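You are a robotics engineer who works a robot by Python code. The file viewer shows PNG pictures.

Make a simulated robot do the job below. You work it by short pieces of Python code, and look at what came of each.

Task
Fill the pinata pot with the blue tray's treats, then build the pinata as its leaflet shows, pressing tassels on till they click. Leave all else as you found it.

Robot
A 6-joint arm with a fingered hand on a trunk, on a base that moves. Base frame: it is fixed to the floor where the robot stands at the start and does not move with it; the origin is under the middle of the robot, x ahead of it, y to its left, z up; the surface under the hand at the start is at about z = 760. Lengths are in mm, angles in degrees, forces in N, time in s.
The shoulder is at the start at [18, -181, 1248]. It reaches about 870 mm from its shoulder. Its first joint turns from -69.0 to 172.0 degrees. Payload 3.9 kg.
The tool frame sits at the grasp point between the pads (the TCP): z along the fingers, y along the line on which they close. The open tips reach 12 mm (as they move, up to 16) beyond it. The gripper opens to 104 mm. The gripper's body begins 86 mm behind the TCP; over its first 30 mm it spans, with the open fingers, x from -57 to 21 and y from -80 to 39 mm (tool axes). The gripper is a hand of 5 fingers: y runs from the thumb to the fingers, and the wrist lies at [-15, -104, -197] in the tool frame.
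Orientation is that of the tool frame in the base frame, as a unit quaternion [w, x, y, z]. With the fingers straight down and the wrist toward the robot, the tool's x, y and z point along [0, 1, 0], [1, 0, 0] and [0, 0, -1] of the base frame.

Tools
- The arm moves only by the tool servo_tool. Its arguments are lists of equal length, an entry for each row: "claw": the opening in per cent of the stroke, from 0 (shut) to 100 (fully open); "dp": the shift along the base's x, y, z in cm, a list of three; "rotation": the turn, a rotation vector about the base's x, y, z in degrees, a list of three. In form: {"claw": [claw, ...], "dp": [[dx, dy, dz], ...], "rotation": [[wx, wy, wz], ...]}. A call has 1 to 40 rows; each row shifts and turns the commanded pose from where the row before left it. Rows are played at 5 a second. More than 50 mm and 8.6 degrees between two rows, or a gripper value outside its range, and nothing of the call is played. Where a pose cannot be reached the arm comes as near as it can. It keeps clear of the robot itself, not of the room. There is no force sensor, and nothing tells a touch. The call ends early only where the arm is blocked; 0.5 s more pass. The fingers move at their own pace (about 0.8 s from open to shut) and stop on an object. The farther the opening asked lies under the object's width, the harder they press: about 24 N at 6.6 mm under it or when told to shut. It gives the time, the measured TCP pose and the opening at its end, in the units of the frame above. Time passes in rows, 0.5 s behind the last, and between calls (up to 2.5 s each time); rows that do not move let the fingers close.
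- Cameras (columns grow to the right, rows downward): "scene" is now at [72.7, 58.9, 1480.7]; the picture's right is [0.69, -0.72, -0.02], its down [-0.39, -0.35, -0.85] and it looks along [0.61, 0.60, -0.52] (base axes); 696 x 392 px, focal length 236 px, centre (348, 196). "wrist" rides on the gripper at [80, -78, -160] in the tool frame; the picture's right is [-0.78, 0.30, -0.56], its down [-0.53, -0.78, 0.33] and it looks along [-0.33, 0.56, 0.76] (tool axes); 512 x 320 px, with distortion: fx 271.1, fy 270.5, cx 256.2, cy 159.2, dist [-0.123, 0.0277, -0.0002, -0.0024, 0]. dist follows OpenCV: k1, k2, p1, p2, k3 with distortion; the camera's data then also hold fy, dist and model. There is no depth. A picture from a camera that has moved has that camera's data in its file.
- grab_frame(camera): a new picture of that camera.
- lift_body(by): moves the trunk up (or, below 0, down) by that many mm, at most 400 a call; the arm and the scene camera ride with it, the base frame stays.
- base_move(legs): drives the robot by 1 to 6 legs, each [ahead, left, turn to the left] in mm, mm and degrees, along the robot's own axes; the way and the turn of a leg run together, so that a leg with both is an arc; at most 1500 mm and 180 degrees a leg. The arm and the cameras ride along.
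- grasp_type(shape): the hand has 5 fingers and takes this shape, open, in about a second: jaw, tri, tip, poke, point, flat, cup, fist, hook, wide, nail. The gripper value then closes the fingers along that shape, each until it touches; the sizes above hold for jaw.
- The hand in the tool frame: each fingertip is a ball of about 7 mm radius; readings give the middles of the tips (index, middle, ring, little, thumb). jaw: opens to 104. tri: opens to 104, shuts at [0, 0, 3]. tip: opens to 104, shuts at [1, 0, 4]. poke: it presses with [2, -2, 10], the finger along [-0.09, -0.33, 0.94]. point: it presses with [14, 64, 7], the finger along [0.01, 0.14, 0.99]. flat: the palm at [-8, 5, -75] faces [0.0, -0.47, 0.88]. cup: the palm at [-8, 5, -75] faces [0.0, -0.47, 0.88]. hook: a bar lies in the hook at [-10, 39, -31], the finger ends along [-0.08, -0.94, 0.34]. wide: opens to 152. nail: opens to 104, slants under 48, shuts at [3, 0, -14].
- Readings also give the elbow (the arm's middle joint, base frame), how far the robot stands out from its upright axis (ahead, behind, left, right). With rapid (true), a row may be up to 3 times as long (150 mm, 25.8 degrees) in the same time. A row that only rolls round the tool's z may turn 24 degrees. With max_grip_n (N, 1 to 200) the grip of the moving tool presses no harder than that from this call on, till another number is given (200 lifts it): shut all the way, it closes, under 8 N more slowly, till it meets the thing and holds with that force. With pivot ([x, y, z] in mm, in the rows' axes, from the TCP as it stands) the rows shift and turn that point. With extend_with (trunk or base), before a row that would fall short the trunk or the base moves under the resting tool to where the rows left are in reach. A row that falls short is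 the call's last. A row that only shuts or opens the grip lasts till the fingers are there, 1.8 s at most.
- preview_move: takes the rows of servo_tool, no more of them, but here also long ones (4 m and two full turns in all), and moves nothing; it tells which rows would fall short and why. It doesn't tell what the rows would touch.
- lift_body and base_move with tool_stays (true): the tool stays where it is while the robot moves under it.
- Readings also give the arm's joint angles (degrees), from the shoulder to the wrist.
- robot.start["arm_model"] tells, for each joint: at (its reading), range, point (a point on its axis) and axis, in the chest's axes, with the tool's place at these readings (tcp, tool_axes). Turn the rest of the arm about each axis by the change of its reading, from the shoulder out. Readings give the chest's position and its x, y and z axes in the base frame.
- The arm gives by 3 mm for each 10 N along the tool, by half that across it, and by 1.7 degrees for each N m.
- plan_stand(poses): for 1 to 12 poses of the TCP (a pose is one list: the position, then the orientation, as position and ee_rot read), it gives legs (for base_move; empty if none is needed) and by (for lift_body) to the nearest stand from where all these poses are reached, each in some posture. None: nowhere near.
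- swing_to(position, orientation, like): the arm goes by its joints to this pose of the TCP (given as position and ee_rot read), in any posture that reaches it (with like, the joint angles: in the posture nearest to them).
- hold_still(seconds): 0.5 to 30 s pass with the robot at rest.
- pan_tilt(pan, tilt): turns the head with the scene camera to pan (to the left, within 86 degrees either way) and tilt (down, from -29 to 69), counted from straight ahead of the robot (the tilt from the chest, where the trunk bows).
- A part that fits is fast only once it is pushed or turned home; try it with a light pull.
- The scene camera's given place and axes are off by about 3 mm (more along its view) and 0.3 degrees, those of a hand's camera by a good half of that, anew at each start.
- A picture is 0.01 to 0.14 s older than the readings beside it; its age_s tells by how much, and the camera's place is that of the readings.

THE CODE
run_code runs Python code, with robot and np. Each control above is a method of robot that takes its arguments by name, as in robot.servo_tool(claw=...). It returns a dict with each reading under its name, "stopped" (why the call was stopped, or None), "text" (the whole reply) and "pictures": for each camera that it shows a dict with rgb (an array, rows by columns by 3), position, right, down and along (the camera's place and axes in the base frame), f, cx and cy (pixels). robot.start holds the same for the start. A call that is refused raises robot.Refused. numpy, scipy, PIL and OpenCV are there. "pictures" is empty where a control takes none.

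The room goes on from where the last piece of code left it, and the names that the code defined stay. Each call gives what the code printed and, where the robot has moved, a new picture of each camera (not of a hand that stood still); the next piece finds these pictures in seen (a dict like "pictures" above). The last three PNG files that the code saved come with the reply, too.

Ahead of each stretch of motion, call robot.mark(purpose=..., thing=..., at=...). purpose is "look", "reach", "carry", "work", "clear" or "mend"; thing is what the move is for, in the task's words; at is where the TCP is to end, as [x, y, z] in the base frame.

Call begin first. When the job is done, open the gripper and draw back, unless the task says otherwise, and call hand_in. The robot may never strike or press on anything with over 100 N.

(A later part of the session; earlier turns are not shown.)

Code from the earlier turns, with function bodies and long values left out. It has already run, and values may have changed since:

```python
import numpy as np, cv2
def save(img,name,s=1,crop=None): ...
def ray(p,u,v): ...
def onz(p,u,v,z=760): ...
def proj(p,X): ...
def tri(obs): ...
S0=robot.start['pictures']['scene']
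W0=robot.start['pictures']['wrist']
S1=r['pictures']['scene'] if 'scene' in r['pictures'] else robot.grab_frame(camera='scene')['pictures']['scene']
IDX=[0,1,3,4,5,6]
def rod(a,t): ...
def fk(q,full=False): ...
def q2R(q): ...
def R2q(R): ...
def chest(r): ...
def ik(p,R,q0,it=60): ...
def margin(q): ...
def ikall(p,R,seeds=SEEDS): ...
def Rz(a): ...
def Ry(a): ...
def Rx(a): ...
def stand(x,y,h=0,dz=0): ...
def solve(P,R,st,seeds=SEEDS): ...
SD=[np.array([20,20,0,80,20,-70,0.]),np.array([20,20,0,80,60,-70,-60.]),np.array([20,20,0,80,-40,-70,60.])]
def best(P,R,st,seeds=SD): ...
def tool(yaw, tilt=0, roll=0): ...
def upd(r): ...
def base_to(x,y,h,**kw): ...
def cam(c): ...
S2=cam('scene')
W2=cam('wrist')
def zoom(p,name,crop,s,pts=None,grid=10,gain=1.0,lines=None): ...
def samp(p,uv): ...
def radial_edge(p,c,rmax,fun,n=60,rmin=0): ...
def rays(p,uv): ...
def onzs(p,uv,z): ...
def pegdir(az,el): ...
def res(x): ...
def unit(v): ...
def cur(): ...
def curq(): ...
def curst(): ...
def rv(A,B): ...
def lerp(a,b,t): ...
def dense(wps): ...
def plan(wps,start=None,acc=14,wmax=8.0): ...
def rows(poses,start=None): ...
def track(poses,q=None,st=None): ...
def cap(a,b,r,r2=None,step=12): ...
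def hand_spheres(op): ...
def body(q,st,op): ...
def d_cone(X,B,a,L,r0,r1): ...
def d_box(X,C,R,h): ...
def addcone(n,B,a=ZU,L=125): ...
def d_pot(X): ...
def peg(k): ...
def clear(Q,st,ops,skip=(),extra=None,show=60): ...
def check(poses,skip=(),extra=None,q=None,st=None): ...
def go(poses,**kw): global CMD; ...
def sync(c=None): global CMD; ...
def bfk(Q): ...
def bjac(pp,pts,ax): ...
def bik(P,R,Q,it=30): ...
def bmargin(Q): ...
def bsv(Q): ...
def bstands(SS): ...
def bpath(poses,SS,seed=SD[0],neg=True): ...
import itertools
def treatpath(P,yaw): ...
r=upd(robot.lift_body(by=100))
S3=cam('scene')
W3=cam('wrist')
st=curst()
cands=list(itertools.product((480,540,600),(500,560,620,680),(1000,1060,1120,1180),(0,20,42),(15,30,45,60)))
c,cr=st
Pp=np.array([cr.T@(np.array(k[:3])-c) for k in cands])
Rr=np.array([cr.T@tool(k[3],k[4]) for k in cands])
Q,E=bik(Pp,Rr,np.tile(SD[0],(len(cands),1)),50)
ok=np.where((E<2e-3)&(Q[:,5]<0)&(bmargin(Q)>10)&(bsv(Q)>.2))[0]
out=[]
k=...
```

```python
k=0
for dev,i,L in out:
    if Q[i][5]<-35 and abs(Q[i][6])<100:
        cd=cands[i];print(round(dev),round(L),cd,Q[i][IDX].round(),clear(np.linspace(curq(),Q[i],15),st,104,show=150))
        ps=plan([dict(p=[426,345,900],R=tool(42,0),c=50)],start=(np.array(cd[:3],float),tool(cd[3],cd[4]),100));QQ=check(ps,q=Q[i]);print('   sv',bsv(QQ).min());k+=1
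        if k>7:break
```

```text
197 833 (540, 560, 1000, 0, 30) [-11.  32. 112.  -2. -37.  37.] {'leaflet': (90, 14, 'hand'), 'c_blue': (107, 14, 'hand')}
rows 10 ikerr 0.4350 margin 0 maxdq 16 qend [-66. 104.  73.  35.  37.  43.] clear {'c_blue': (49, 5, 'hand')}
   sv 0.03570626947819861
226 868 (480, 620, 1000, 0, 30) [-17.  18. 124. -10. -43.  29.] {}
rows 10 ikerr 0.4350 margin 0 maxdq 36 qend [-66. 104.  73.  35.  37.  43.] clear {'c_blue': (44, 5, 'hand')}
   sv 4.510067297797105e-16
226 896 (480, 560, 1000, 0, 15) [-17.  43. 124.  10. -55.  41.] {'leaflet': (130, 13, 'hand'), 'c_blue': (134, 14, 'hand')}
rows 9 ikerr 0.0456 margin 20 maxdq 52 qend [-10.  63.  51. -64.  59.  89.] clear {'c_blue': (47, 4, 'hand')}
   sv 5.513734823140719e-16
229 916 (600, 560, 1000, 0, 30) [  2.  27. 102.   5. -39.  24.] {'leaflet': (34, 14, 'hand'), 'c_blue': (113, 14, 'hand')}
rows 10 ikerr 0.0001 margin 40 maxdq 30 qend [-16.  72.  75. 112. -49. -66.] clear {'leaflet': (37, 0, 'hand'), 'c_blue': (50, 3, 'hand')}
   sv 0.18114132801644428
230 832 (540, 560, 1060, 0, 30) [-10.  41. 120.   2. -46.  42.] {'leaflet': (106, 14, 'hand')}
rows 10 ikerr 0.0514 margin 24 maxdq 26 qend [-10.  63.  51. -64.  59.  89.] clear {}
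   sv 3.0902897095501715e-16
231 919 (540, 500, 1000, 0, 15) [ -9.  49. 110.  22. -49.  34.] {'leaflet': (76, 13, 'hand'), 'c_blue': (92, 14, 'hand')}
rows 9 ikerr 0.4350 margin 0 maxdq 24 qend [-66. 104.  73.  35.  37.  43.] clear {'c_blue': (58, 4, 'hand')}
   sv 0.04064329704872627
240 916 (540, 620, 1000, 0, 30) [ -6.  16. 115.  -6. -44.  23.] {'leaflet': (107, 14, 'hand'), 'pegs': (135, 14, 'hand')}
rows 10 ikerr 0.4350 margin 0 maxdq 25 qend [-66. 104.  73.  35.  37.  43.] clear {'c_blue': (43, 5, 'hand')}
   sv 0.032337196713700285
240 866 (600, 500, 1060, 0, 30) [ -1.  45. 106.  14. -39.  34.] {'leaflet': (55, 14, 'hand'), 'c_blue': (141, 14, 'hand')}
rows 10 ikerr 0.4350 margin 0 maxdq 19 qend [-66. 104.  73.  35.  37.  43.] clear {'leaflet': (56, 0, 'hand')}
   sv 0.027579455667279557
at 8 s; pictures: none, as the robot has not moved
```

```python
def stand(x,y,h=0,dz=100):
    f=dz/100;CH=np.array([-20.6+f*(-6.9),-6.5+f*(-0.7),1247.7+dz]);cr=Ry(1.84*(1-f)+0.08*f)@Rx(0.14)
    return Rz(h)@CH+np.array([x,y,0]),Rz(h)@cr
print(stand(0.1,856.9,9.7,100),curst())
def treatpath(P,yaw):
    P=np.array(P,float)
    return plan([dict(p=P+[0,0,110],b=50),dict(p=[450,480,950],R=tool((yaw*2+45)/3,5),b=100),dict(p=[533,865,985],R=tool(50,10)),dict(p=[533,865,900])],start=(P,tool(yaw),30))
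paths=[treatpath((426,337,775),42),treatpath((474,217,775),-49),treatpath((478,348,775),-50),treatpath((404,248,785),-30),treatpath((492,282,775),-67)]
SS=list(itertools.product((-200,-150,-100,-50),(650,700,750,800,850),(5,10,15,20,25,30),(100,)))
o=[bpath(p,SS)[:2] for p in paths]
mg=np.min([a[0] for a in o],0);sv=np.min([a[1] for a in o],0)
for i in list(np.argsort(-np.minimum(mg/15,sv/.25))[:10]): print(SS[i],[(int(a[0][i]),round(float(a[1][i]),2)) for a in o])
```

```text
(array([ -25.8,  845.2, 1347.7]), array([[ 1. , -0.2,  0. ],
       [ 0.2,  1. , -0. ],
       [-0. ,  0. ,  1. ]])) (array([ -25.8,  845.2, 1347.8]), array([[ 1. , -0.2,  0. ],
       [ 0.2,  1. , -0. ],
       [-0. ,  0. ,  1. ]]))
(-100, 700, 20, 100) [(11, 0.36), (10, 0.35), (10, 0.47), (10, 0.25), (10, 0.32)]
(-50, 800, 10, 100) [(8, 0.26), (7, 0.11), (7, 0.45), (7, 0.3), (7, 0.21)]
(-100, 650, 20, 100) [(6, 0.36), (6, 0.36), (6, 0.36), (6, 0.36), (6, 0.36)]
(-100, 700, 15, 100) [(6, 0.4), (6, 0.3), (6, 0.4), (6, 0.4), (6, 0.25)]
(-100, 750, 15, 100) [(11, 0.28), (11, 0.08), (11, 0.41), (11, 0.38), (11, 0.09)]
(-100, 750, 20, 100) [(16, 0.28), (16, 0.2), (16, 0.45), (16, 0.07), (16, 0.22)]
(-50, 750, 15, 100) [(7, 0.27), (6, 0.37), (6, 0.52), (6, 0.07), (6, 0.39)]
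(-100, 650, 25, 100) [(11, 0.25), (11, 0.44), (11, 0.44), (11, 0.07), (11, 0.42)]
(-150, 650, 25, 100) [(15, 0.05), (15, 0.05), (15, 0.05), (15, 0.05), (15, 0.05)]
(-50, 750, 10, 100) [(2, 0.4), (2, 0.33), (2, 0.49), (2, 0.38), (1, 0.34)]
at 8 s; pictures: none, as the robot has not moved
```

```python
r=base_to(-100,700,20);sync()
r=upd(robot.pan_tilt(pan=-33,tilt=46))
S4=cam('scene');W4=cam('wrist')
st=curst()
cands=list(itertools.product((380,430,480),(380,440,500,560),(950,1000,1060),(0,20,42),(0,15,30,45)))
c,cr=st
Pp=np.array([cr.T@(np.array(k[:3])-c) for k in cands]);Rr=np.array([cr.T@tool(k[3],k[4]) for k in cands])
Q,E=bik(Pp,Rr,np.tile(SD[0],(len(cands),1)),50)
ok=np.where((E<2e-3)&(Q[:,5]<-15)&(bmargin(Q)>10)&(bsv(Q)>.15))[0];out=[]
for i in ok:
    QQ=np.linspace(curq(),Q[i],21);X=bfk(QQ)[0];d=unit(X[-1]-X[0]);t=np.clip((X-X[0])@d,0,np.linalg.norm(X[-1]-X[0]))
    dev=np.linalg.norm((X-X[0])-np.outer(t,d),axis=1).max()
    out.append((dev,i,np.linalg.norm(np.diff(X,axis=0),axis=1).sum()))
out.sort();k=0
for dev,i,L in out:
    cd=cands[i];ps=plan([dict(p=[426,345,900],R=tool(42,0),c=50)],start=(np.array(cd[:3],float),tool(cd[3],cd[4]),100));QQ,EE=track(ps,q=Q[i])
    if EE.max()<2e-3 and bsv(QQ).min()>.1 and QQ[:,5].max()<0:
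        print(round(dev),round(L),cd,Q[i][IDX].round(),clear(np.linspace(curq(),Q[i],15),st,104,show=150),round(bsv(QQ).min(),2),np.abs(np.diff(QQ,axis=0)).max().round());k+=1
        if k>10:break
save(S4['rgb'],'a.png',2.5)
```

```text
base [-100.5, 696.7, 20.0] tcp [430.8, 700.9, 1164.7] t 10.2
79 605 (480, 380, 950, 0, 30) [-23.  48.  94. -31. -22.  86.] {'leaflet': (127, 14, 'hand'), 'c_blue': (95, 13, 'hand')} 0.12 23.0
99 507 (480, 500, 950, 0, 45) [-14.  26.  91. -77. -21. 106.] {'table': (138, 14, 'hand'), 'leaflet': (139, 14, 'hand'), 'c_blue': (60, 14, 'hand')} 0.1 28.0
107 643 (430, 440, 950, 0, 30) [-27.  38. 107. -32. -31.  76.] {'c_blue': (89, 14, 'hand')} 0.13 28.0
118 576 (480, 500, 1000, 0, 45) [-14.  26. 101. -55. -25.  83.] {'c_blue': (88, 14, 'hand')} 0.15 27.0
118 488 (380, 560, 950, 0, 45) [-26.  12. 105. -86. -23. 101.] {'table': (138, 14, 'hand'), 'c_blue': (135, 14, 'hand')} 0.13 31.0
121 514 (430, 560, 950, 0, 45) [-18.  13.  99. -79. -22.  95.] {'table': (138, 14, 'hand'), 'c_blue': (114, 14, 'hand')} 0.14 25.0
124 536 (480, 560, 950, 0, 45) [-10.  14.  91. -76. -20.  93.] {'table': (138, 14, 'hand'), 'leaflet': (140, 14, 'hand'), 'c_blue': (95, 14, 'hand')} 0.14 24.0
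126 728 (480, 440, 950, 0, 30) [-16.  35. 101. -21. -30.  61.] {'leaflet': (127, 14, 'hand'), 'c_blue': (77, 14, 'hand')} 0.22 20.0
132 759 (430, 440, 950, 20, 15) [-29.  58. 112.  17. -28.  43.] {'c_blue': (72, 14, 'hand')} 0.16 24.0
140 729 (480, 440, 1000, 0, 30) [-18.  42. 110. -15. -38.  63.] {'leaflet': (144, 14, 'hand'), 'c_blue': (106, 14, 'hand')} 0.13 26.0
150 739 (430, 500, 950, 20, 30) [-24.  37. 111.  -1. -20.  38.] {'c_blue': (88, 14, 'hand')} 0.19 25.0
at 12 s; pictures: scene, wrist, a.png
```

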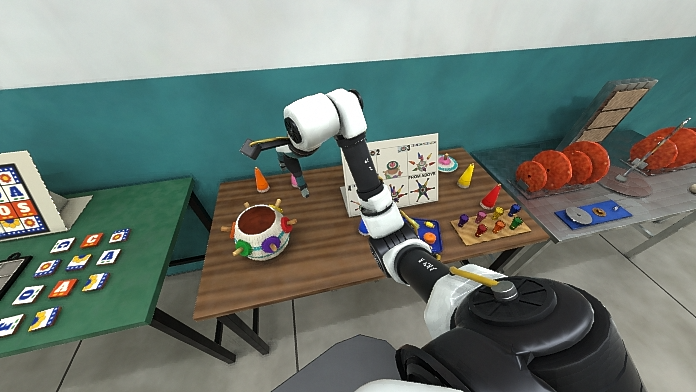

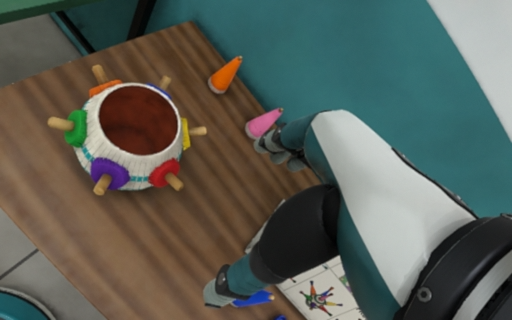

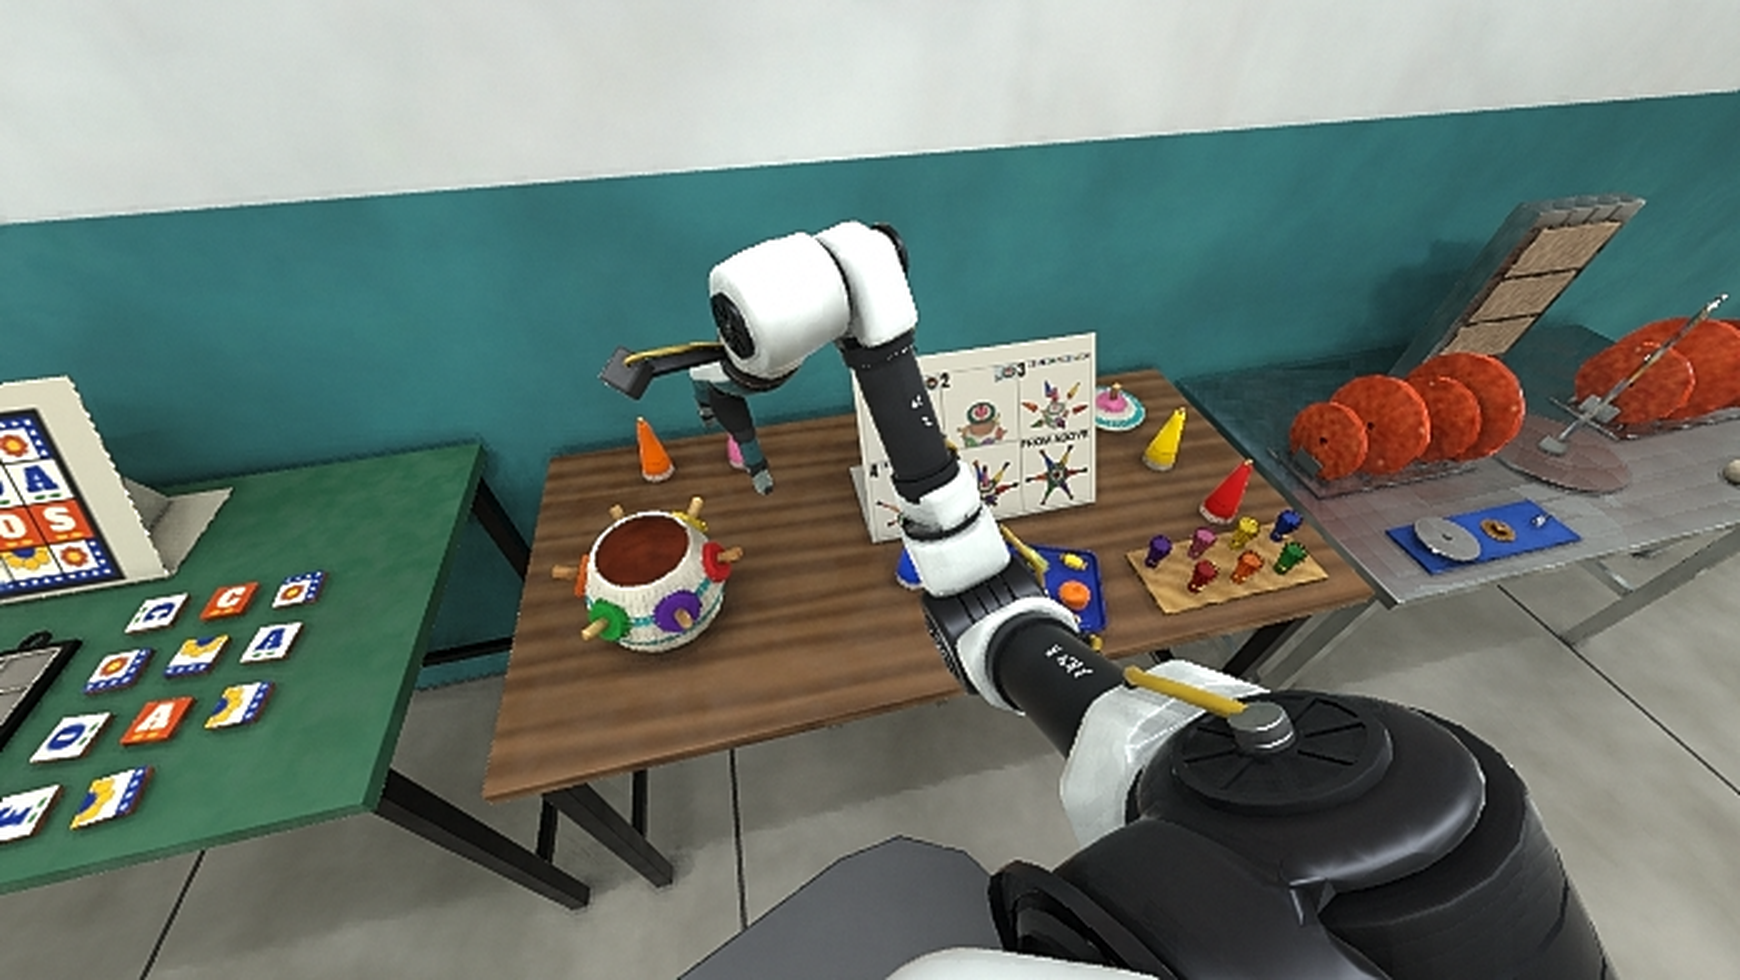

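```python
Pn=np.array([480,440,975.]);Rn=tool(0,30);q1=best(Pn,Rn,st);print(q1,clear(np.linspace(curq(),q1,21),st,104,show=150))
r=upd(robot.swing_to(position=Pn.tolist(),orientation=R2q(Rn),like=q1.tolist()));print(r['text']);sync()
S5=cam('scene');W5=cam('wrist')
save(W5['rgb'],'a.png',3);save(S5['rgb'],'b.png',2.5)
```

```text
[-16.7  38.    0.  105.5 -17.8 -34.1  61.2] {'leaflet': (136, 20, 'hand'), 'c_blue': (89, 20, 'hand')}
time_s: 18.5
position: [480.2, 440.9, 974.7]
ee_rot: [0.181, 0.684, 0.682, 0.183]
grip_width: 103.4
shape: jaw
fingertips: [[5.7, 57.6, 2.8], [-10.9, 58.0, 3.3], [-27.7, 58.7, 0.3], [-43.2, 56.8, -19.0], [-0.4, -59.4, 1.9]]
joint angles: [-16.4, 37.6, 0.0, 106.2, -17.1, -35.1, 60.2]
elbow: [-0.8, 322.9, 1089.9]
trunk travel left (down, up): [-452.0, 6.0]
robot x, y, heading: [-100.5, 696.7, 20.0]
stands out: [518.0, 309.0, 284.0, 503.0]
chest position: [-125.2, 681.8, 1347.3]
chest axes: [[0.9395, 0.3427, 0.0], [-0.3427, 0.9395, 0.0034], [0.0012, -0.0032, 1.0]]
head pan, tilt: [-32.9, 46.1]
at 19 s; pictures: scene, wrist, a.png, b.png
```

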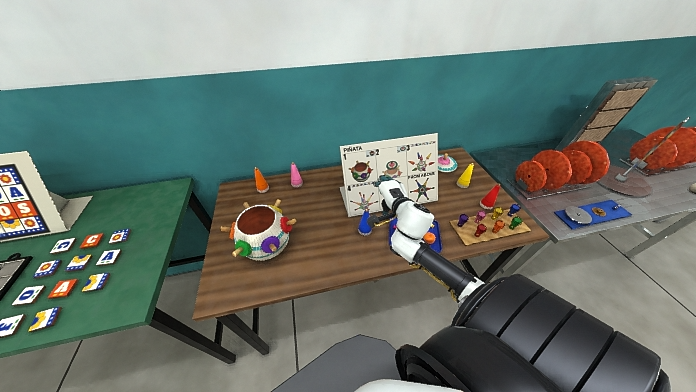

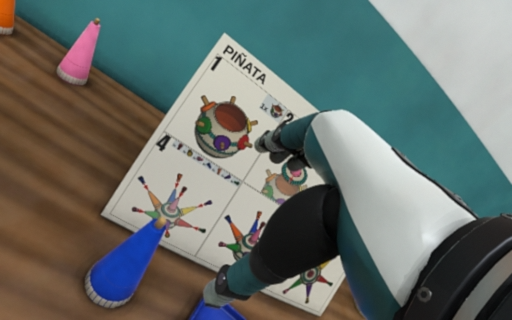

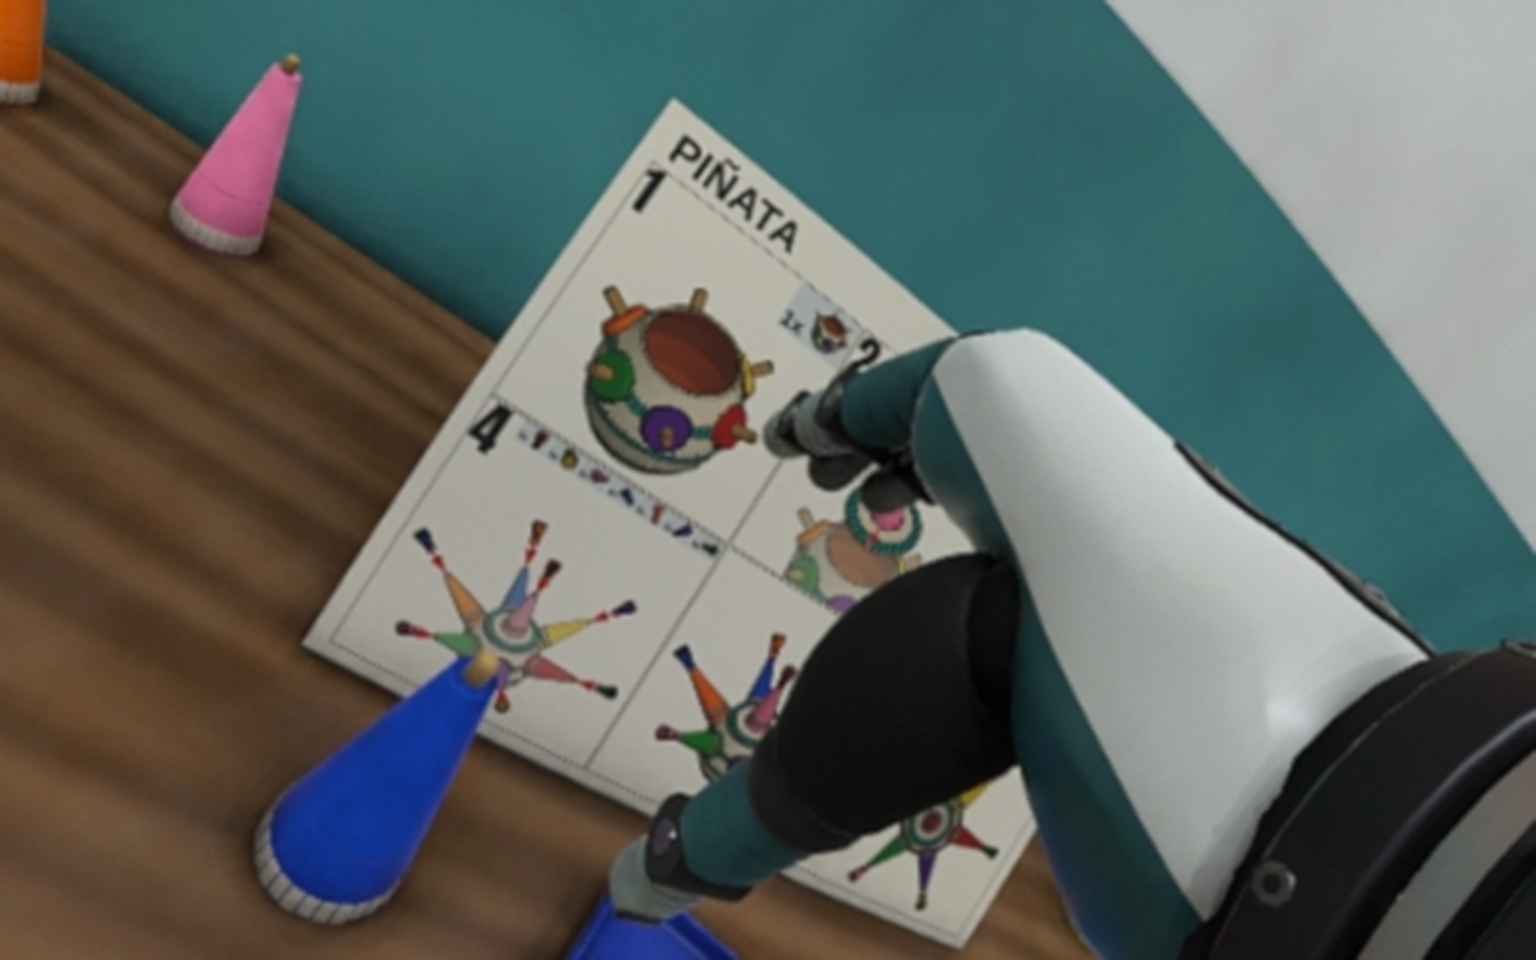

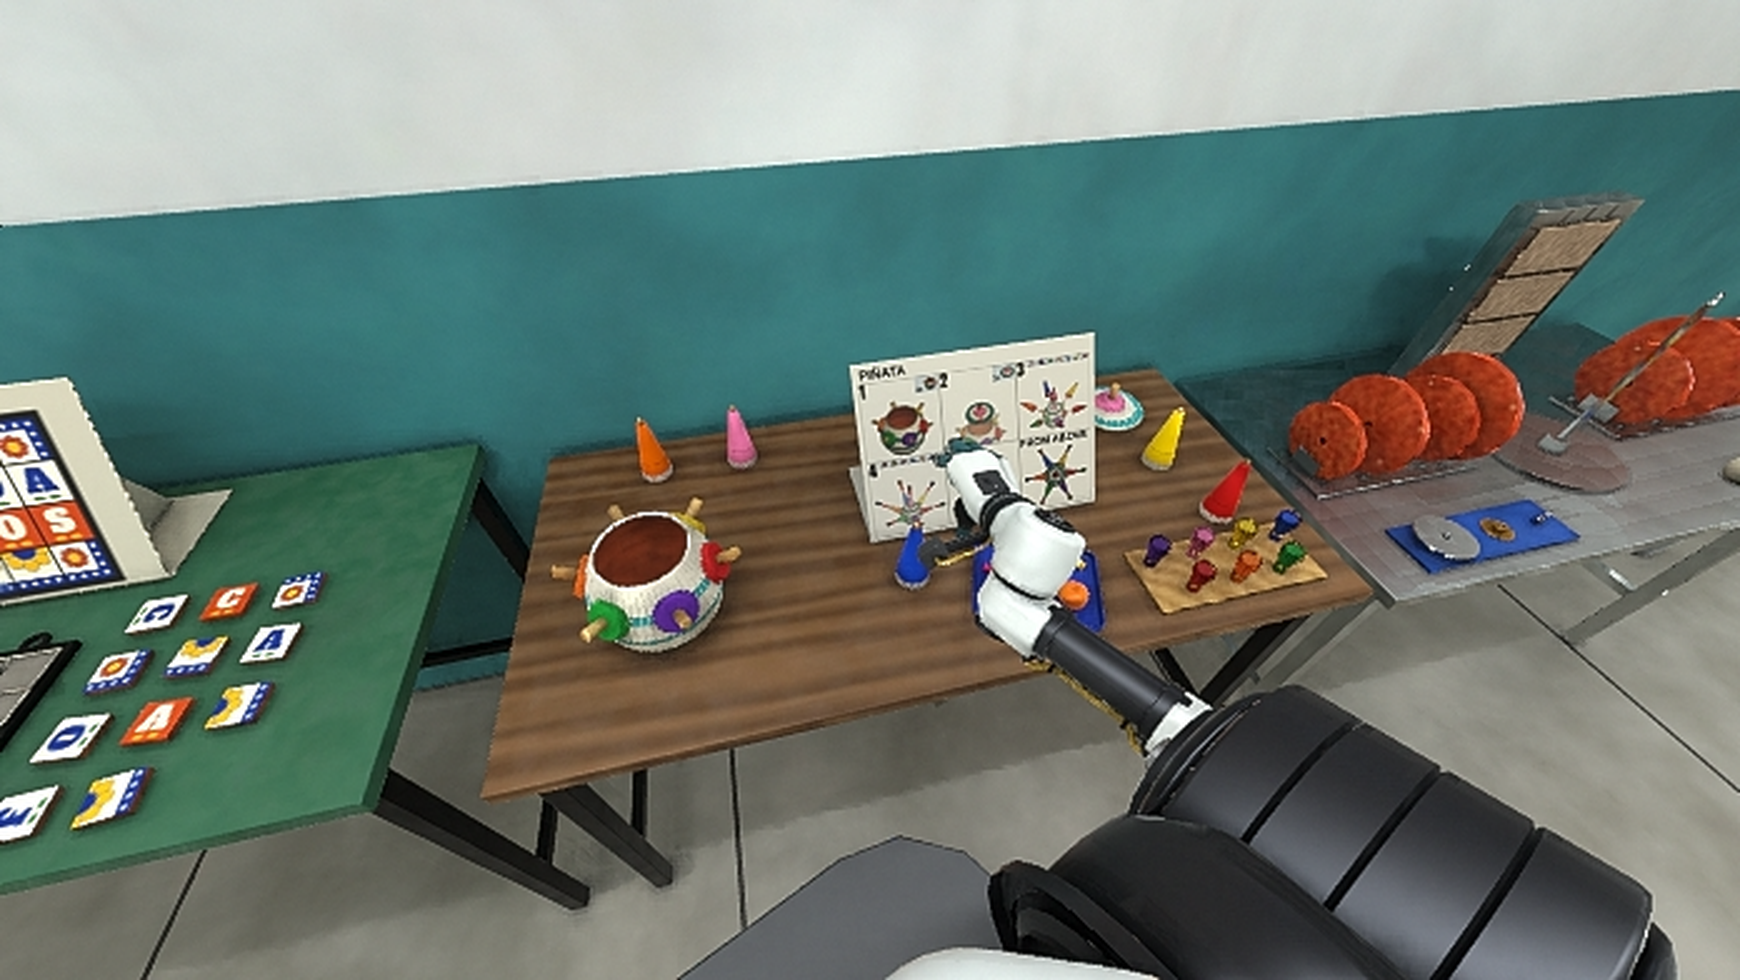

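```python
zoom(W5,'c.png',(95,130,345,320),6,grid=0,gain=1.3)
ps=plan([dict(p=[426,337,850],R=tool(42,0),c=42,v=40)],wmax=7)
check(ps);r=go(ps);print(r['fingertips'],r['joint angles'])
S6=cam('scene');W6=cam('wrist')
save(W6['rgb'],'a.png',3)
```

```text
rows 11 ikerr 0.0002 margin 39 maxdq 17 qend [-10.  56.  83.  81. -45. -41.] clear {}
t 21.8 at [426.4 335.  850.5] err [ 0.4 -2.   0.5] rot [ 0.1 -0.3  0.2] grip 43.6
[[5.4, 29.3, 3.7], [-11.4, 29.3, 3.9], [-27.3, 28.0, -0.1], [-42.6, 31.9, -12.5], [0.2, -29.1, 3.5]] [-11.4, 57.2, 0.0, 83.6, 82.3, -43.7, -40.6]
at 22 s; pictures: scene, wrist, c.png, a.png
```

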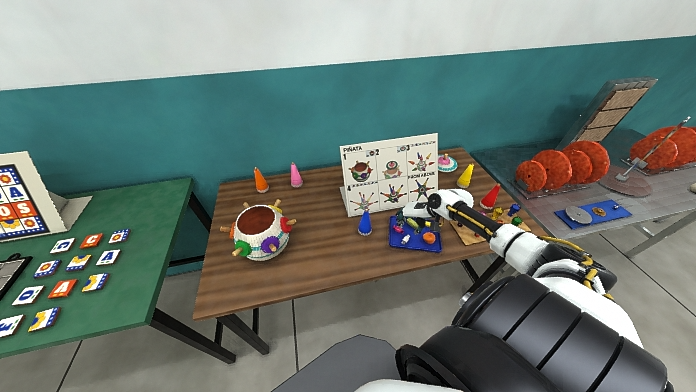

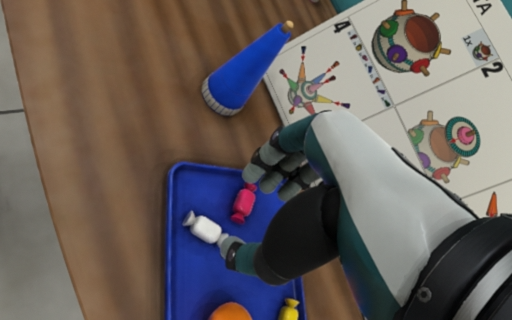

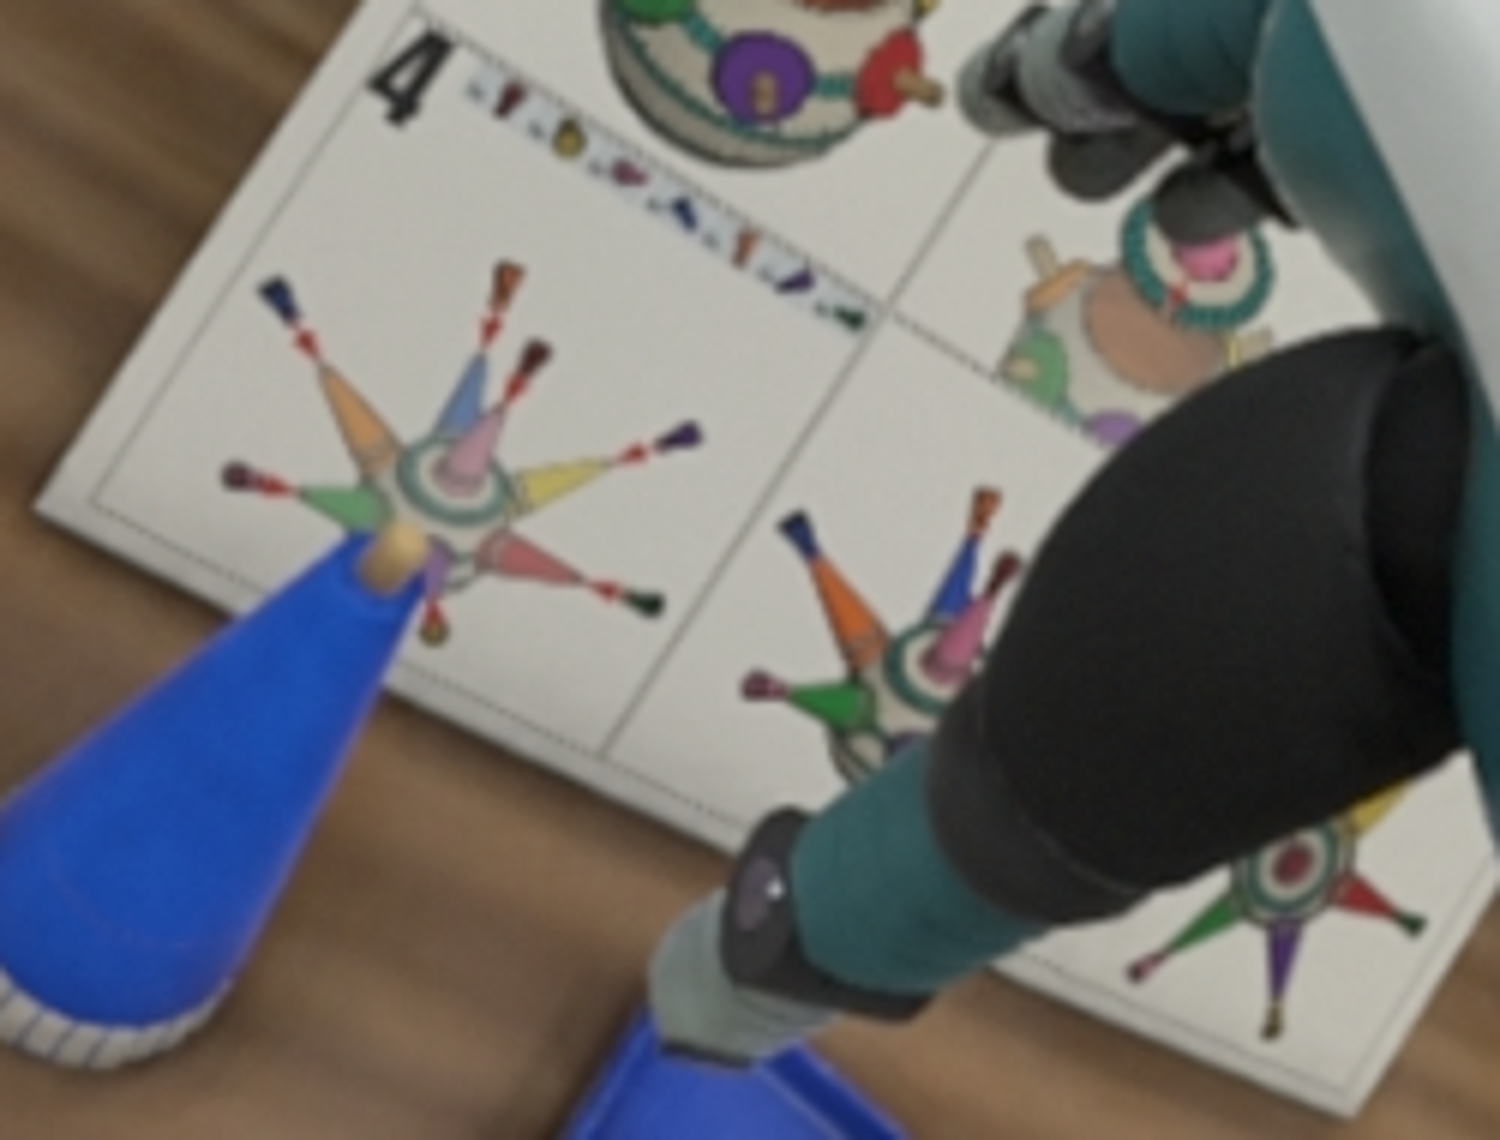

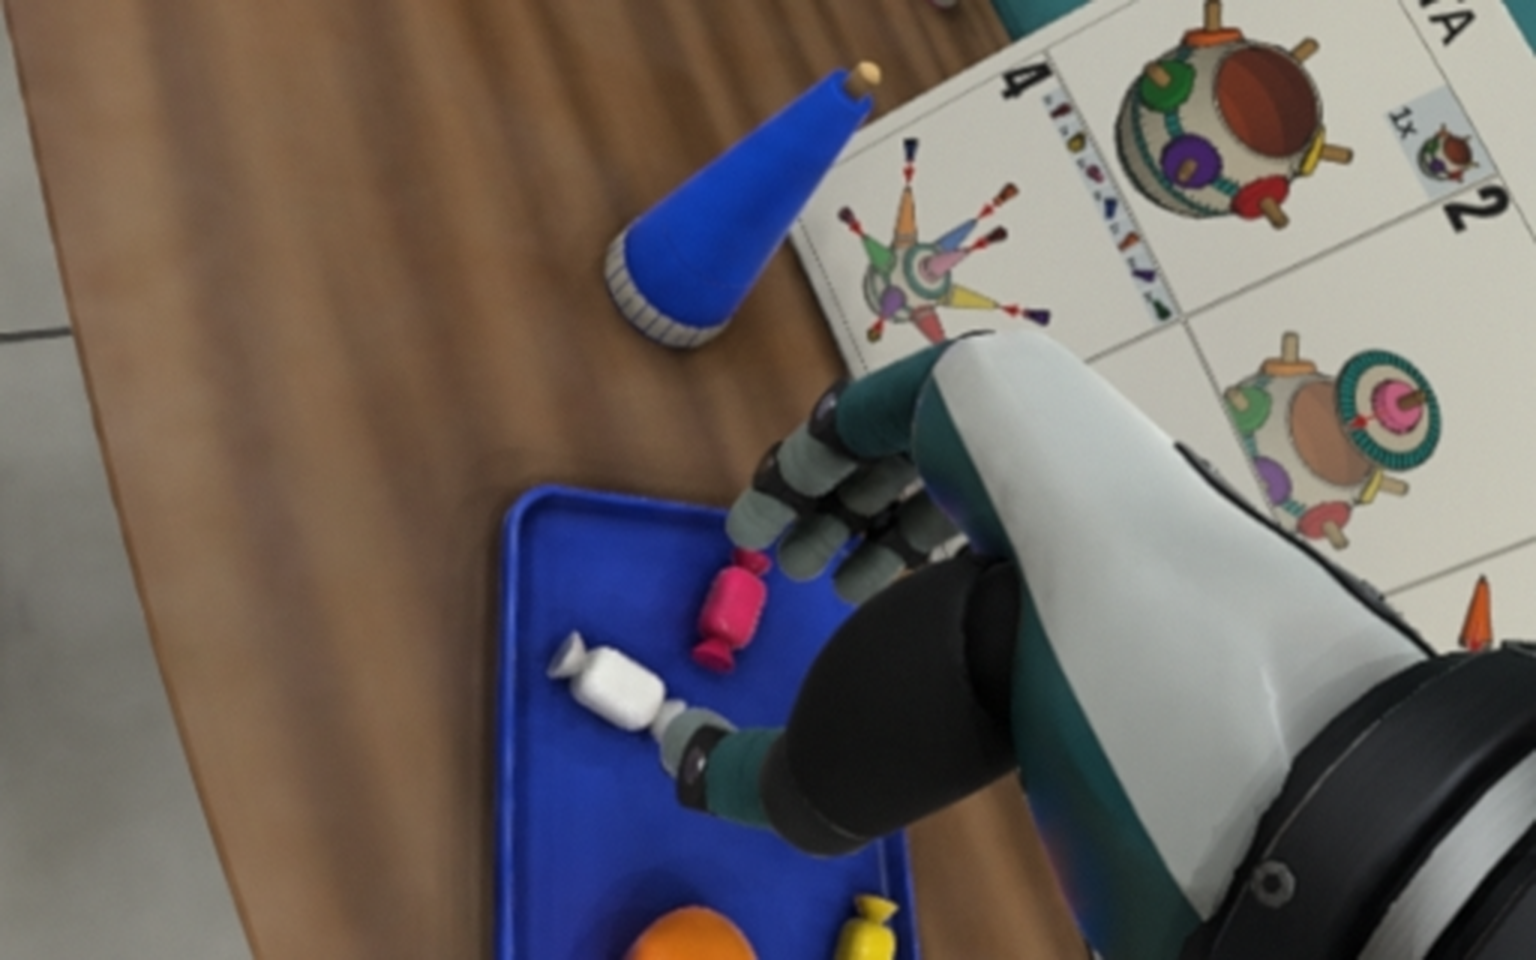

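```python
PICS={'S0':S0,'W0':W0,'S1':S1,'S2':S2,'W2':W2,'S3':S3,'W3':W3,'S4':S4,'W4':W4,'S5':S5,'W5':W5,'S6':S6,'W6':W6}
zoom(W6,'a.png',(155,150,315,320),7)
zoom(S1,'b.png',(260,180,342,250),14)
zoom(S2,'c.png',(590,275,696,390),10)
```

```text
at 22 s; pictures: a.png, b.png, c.png
```

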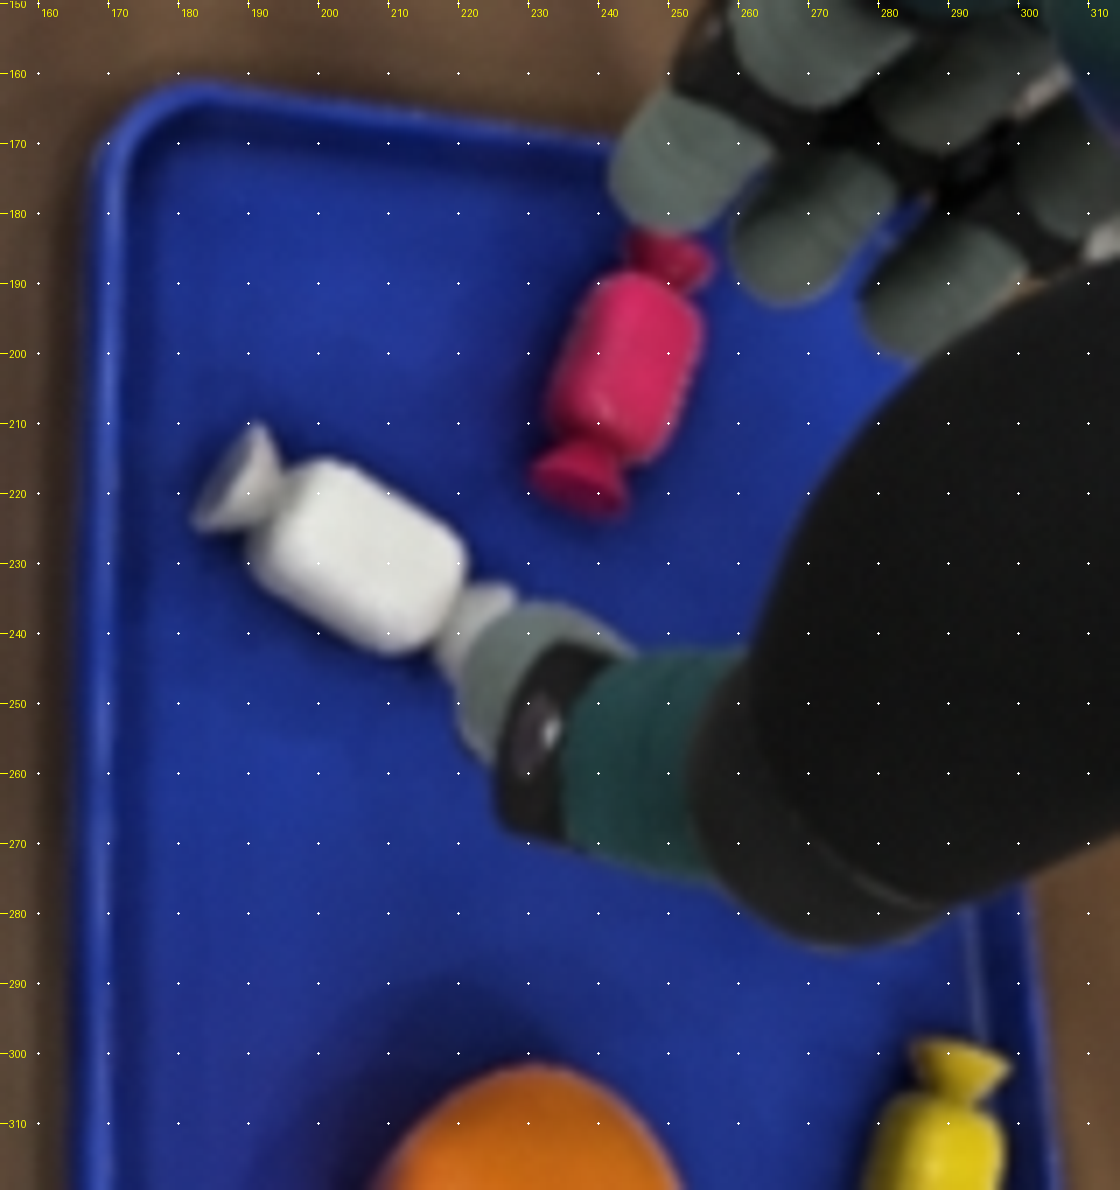

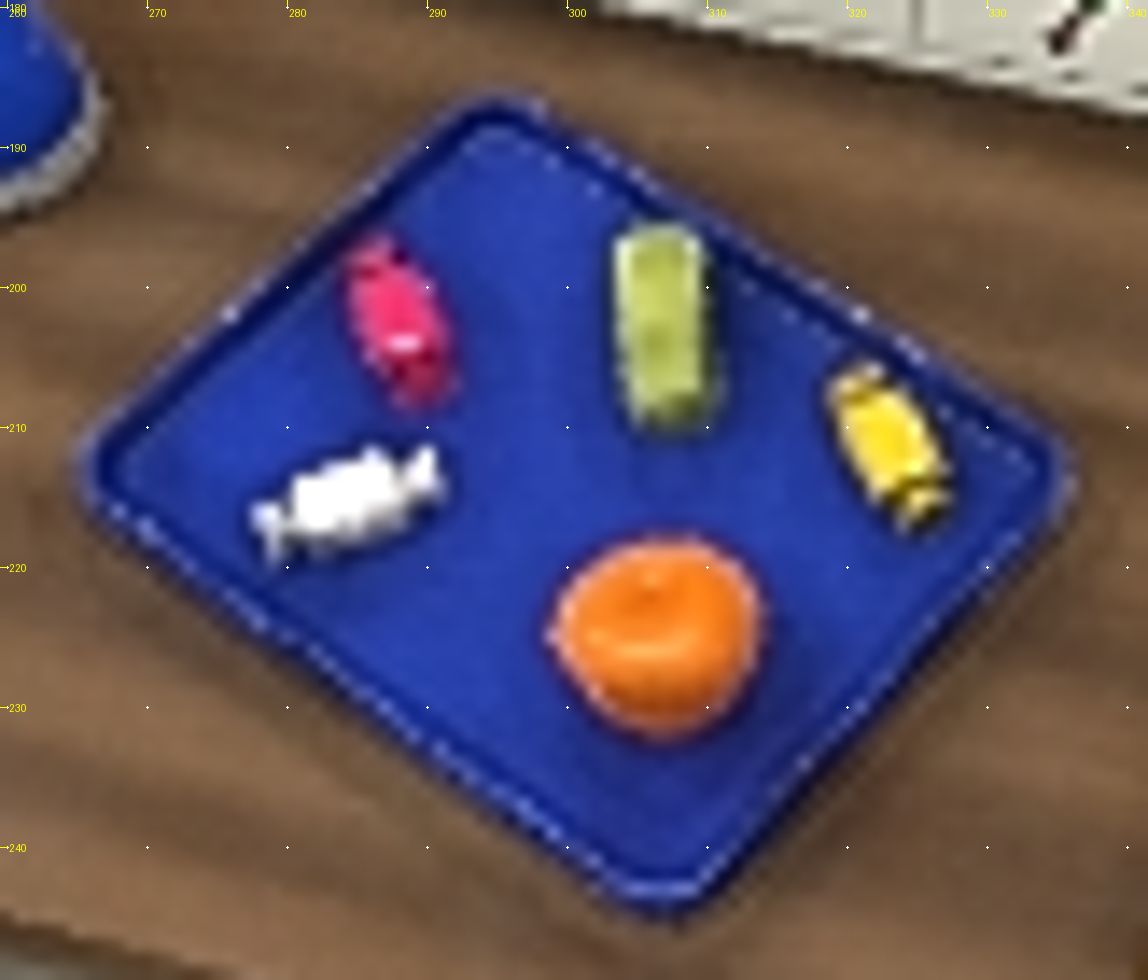

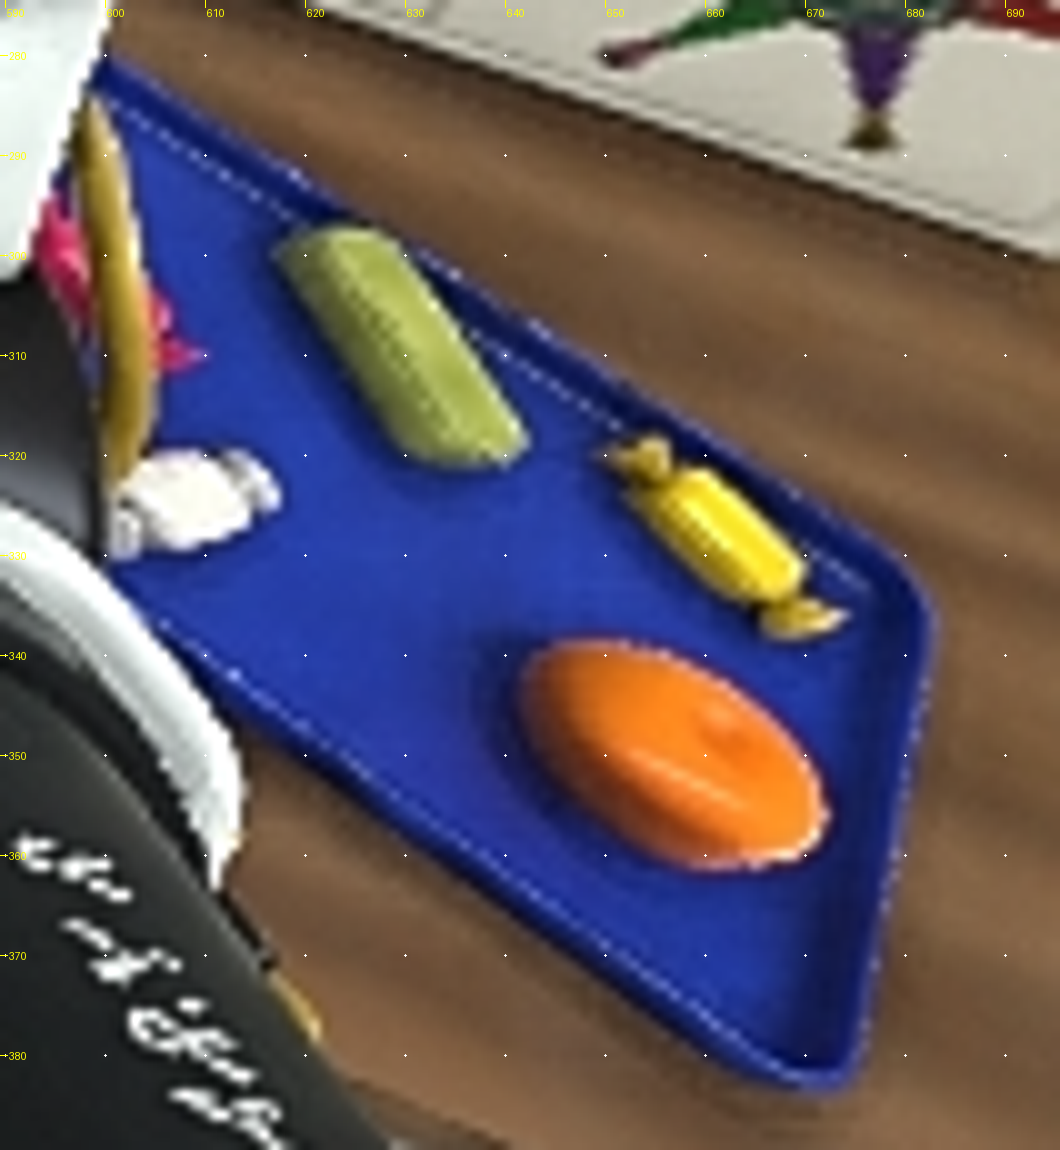

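```python
obs={'white':[(W6,205.5,229),(S1,284.3,215.2),(S2,608.3,324.5)],'pink':[(W6,244,202),(S1,288,202.3)],'cane':[(S1,307,203),(S2,629.5,309.3)],'yellow':[(S1,323,211.3),(S2,661.3,328),(W6,288.5,316)],'orange':[(S1,306.5,225),(S2,657,350)],
'trL':[(W6,173.5,166),(S1,266,213)],'trR':[(S1,335.5,213.7),(S2,681.5,333)],'trB':[(S1,307,243.3),(S2,673,381.5)]}
for k,o in obs.items(): print(k,tri(o))
for k,p,a,b,z in (('white',W6,(186.5,217.5),(223,239.5),772),('pink',W6,(250,187),(237.5,218),772),('cane',S1,(306.5,196),(307.5,210),773),('cane',S2,(623,299),(636,319.5),773),('yel',S2,(653,320),(670,336.3),772),('yel',S1,(320.5,206.5),(325.5,215.5),772)):
    A=onz(p,*a,z);B=onz(p,*b,z);print(k,(A+B)/2,np.degrees(np.arctan2(*(A-B)[[1,0]])),np.linalg.norm(A-B))
print(np.linalg.norm(onz(W6,210,219,772)-onz(W6,200,238,772)), np.linalg.norm(onz(S1,299,225,783)-onz(S1,314,225,783)),np.linalg.norm(onz(S1,303.3,203,773)-onz(S1,310.5,203,773)))
print(proj(W6,cur()[0]+np.array(r['fingertips'])@cur()[1].T))
```

```text
white (array([424.4, 334.7, 776.6]), [[1.1, -3.8], [0.5, 0.1], [0.7, 1.2]])
pink (array([470.3, 341.8, 783.1]), [[1.5, -0.9], [-0.0, 0.5]])
cane (array([490.2, 280.6, 776.6]), [[-0.0, -0.0], [-0.0, 0.0]])
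yellow (array([472.9, 216.4, 774.2]), [[0.0, 0.1], [0.2, 0.2], [0.1, -0.7]])
orange (array([406.2, 248.8, 783.7]), [[0.1, -0.4], [-0.1, 0.6]])
trL (array([410.3, 393.8, 787.6]), [[1.0, -0.1], [-0.1, 0.2]])
trR (array([479.1, 173.8, 771.4]), [[0.1, -0.7], [-0.3, 0.9]])
trB (array([351.1, 226.8, 776.5]), [[0.2, -0.9], [-0.2, 1.3]])
white [423.9 331.9 772. ] 129.4038432018928 41.599093105293896
pink [475.8 341.6 772. ] 40.63021307002066 38.616295132153624
cane [492.9 282.3 773. ] 24.174606553818325 60.1872330943641
cane [493.2 277.6 773. ] 23.79887136767622 48.854218938784534
yel [474.5 214.5 772. ] 46.16781335218009 38.360178878047975
yel [475.7 217.9 772. ] 42.90263582643164 41.3056896032173
20.567115178032832 48.398058049065206 25.168594593022135
[[255.8 173.4]
 [272.  184.4]
 [289.5 194.3]
 [314.6 195.8]
 [235.9 247.5]]
at 22 s; pictures: none, as the robot has not moved
```

```python
R=tool(40,0);C=np.array([423.5,331,777.]);P=C+R@np.array([5,-2,0])
ps=plan([dict(p=P+[0,0,25],R=R,c=33,b=10,v=30),dict(p=P,v=12)]);check(ps,skip=('table',));r=go(ps)
Wg=cam('wrist');print(r['fingertips'])
r=go([(P,R,0)],max_grip_n=10);print(r['fingertips'])
Wh=cam('wrist')
PICS['W7']=Wg
zoom(Wg,'a.png',(170,130,350,290),6,grid=0);zoom(Wh,'b.png',(170,130,350,290),6,grid=0)
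```

```text
rows 5 ikerr 0.0001 margin 56 maxdq 4 qend [ -3.  46.  68.  78. -45. -52.] clear {}
t 23.2 at [419.6 333.4 776.7] err [ 0.8 -0.1 -0.3] rot [0.2 0.1 0.2] grip 33.5
[[6.3, 23.8, 3.8], [-11.0, 23.5, 3.2], [-26.7, 25.6, -0.4], [-43.2, 26.5, -12.0], [-0.6, -24.9, 3.2]]
t 24.7 at [419.3 332.9 776.8] err [ 0.5 -0.6 -0.2] rot [ 0.1 -0.   0.2] grip 14.0
[[6.6, 14.7, 4.4], [-12.6, 14.6, 3.2], [-27.9, 9.2, 0.6], [-43.2, 10.1, -11.8], [0.3, -13.8, 3.3]]
at 25 s; pictures: scene, wrist, a.png, b.png
```

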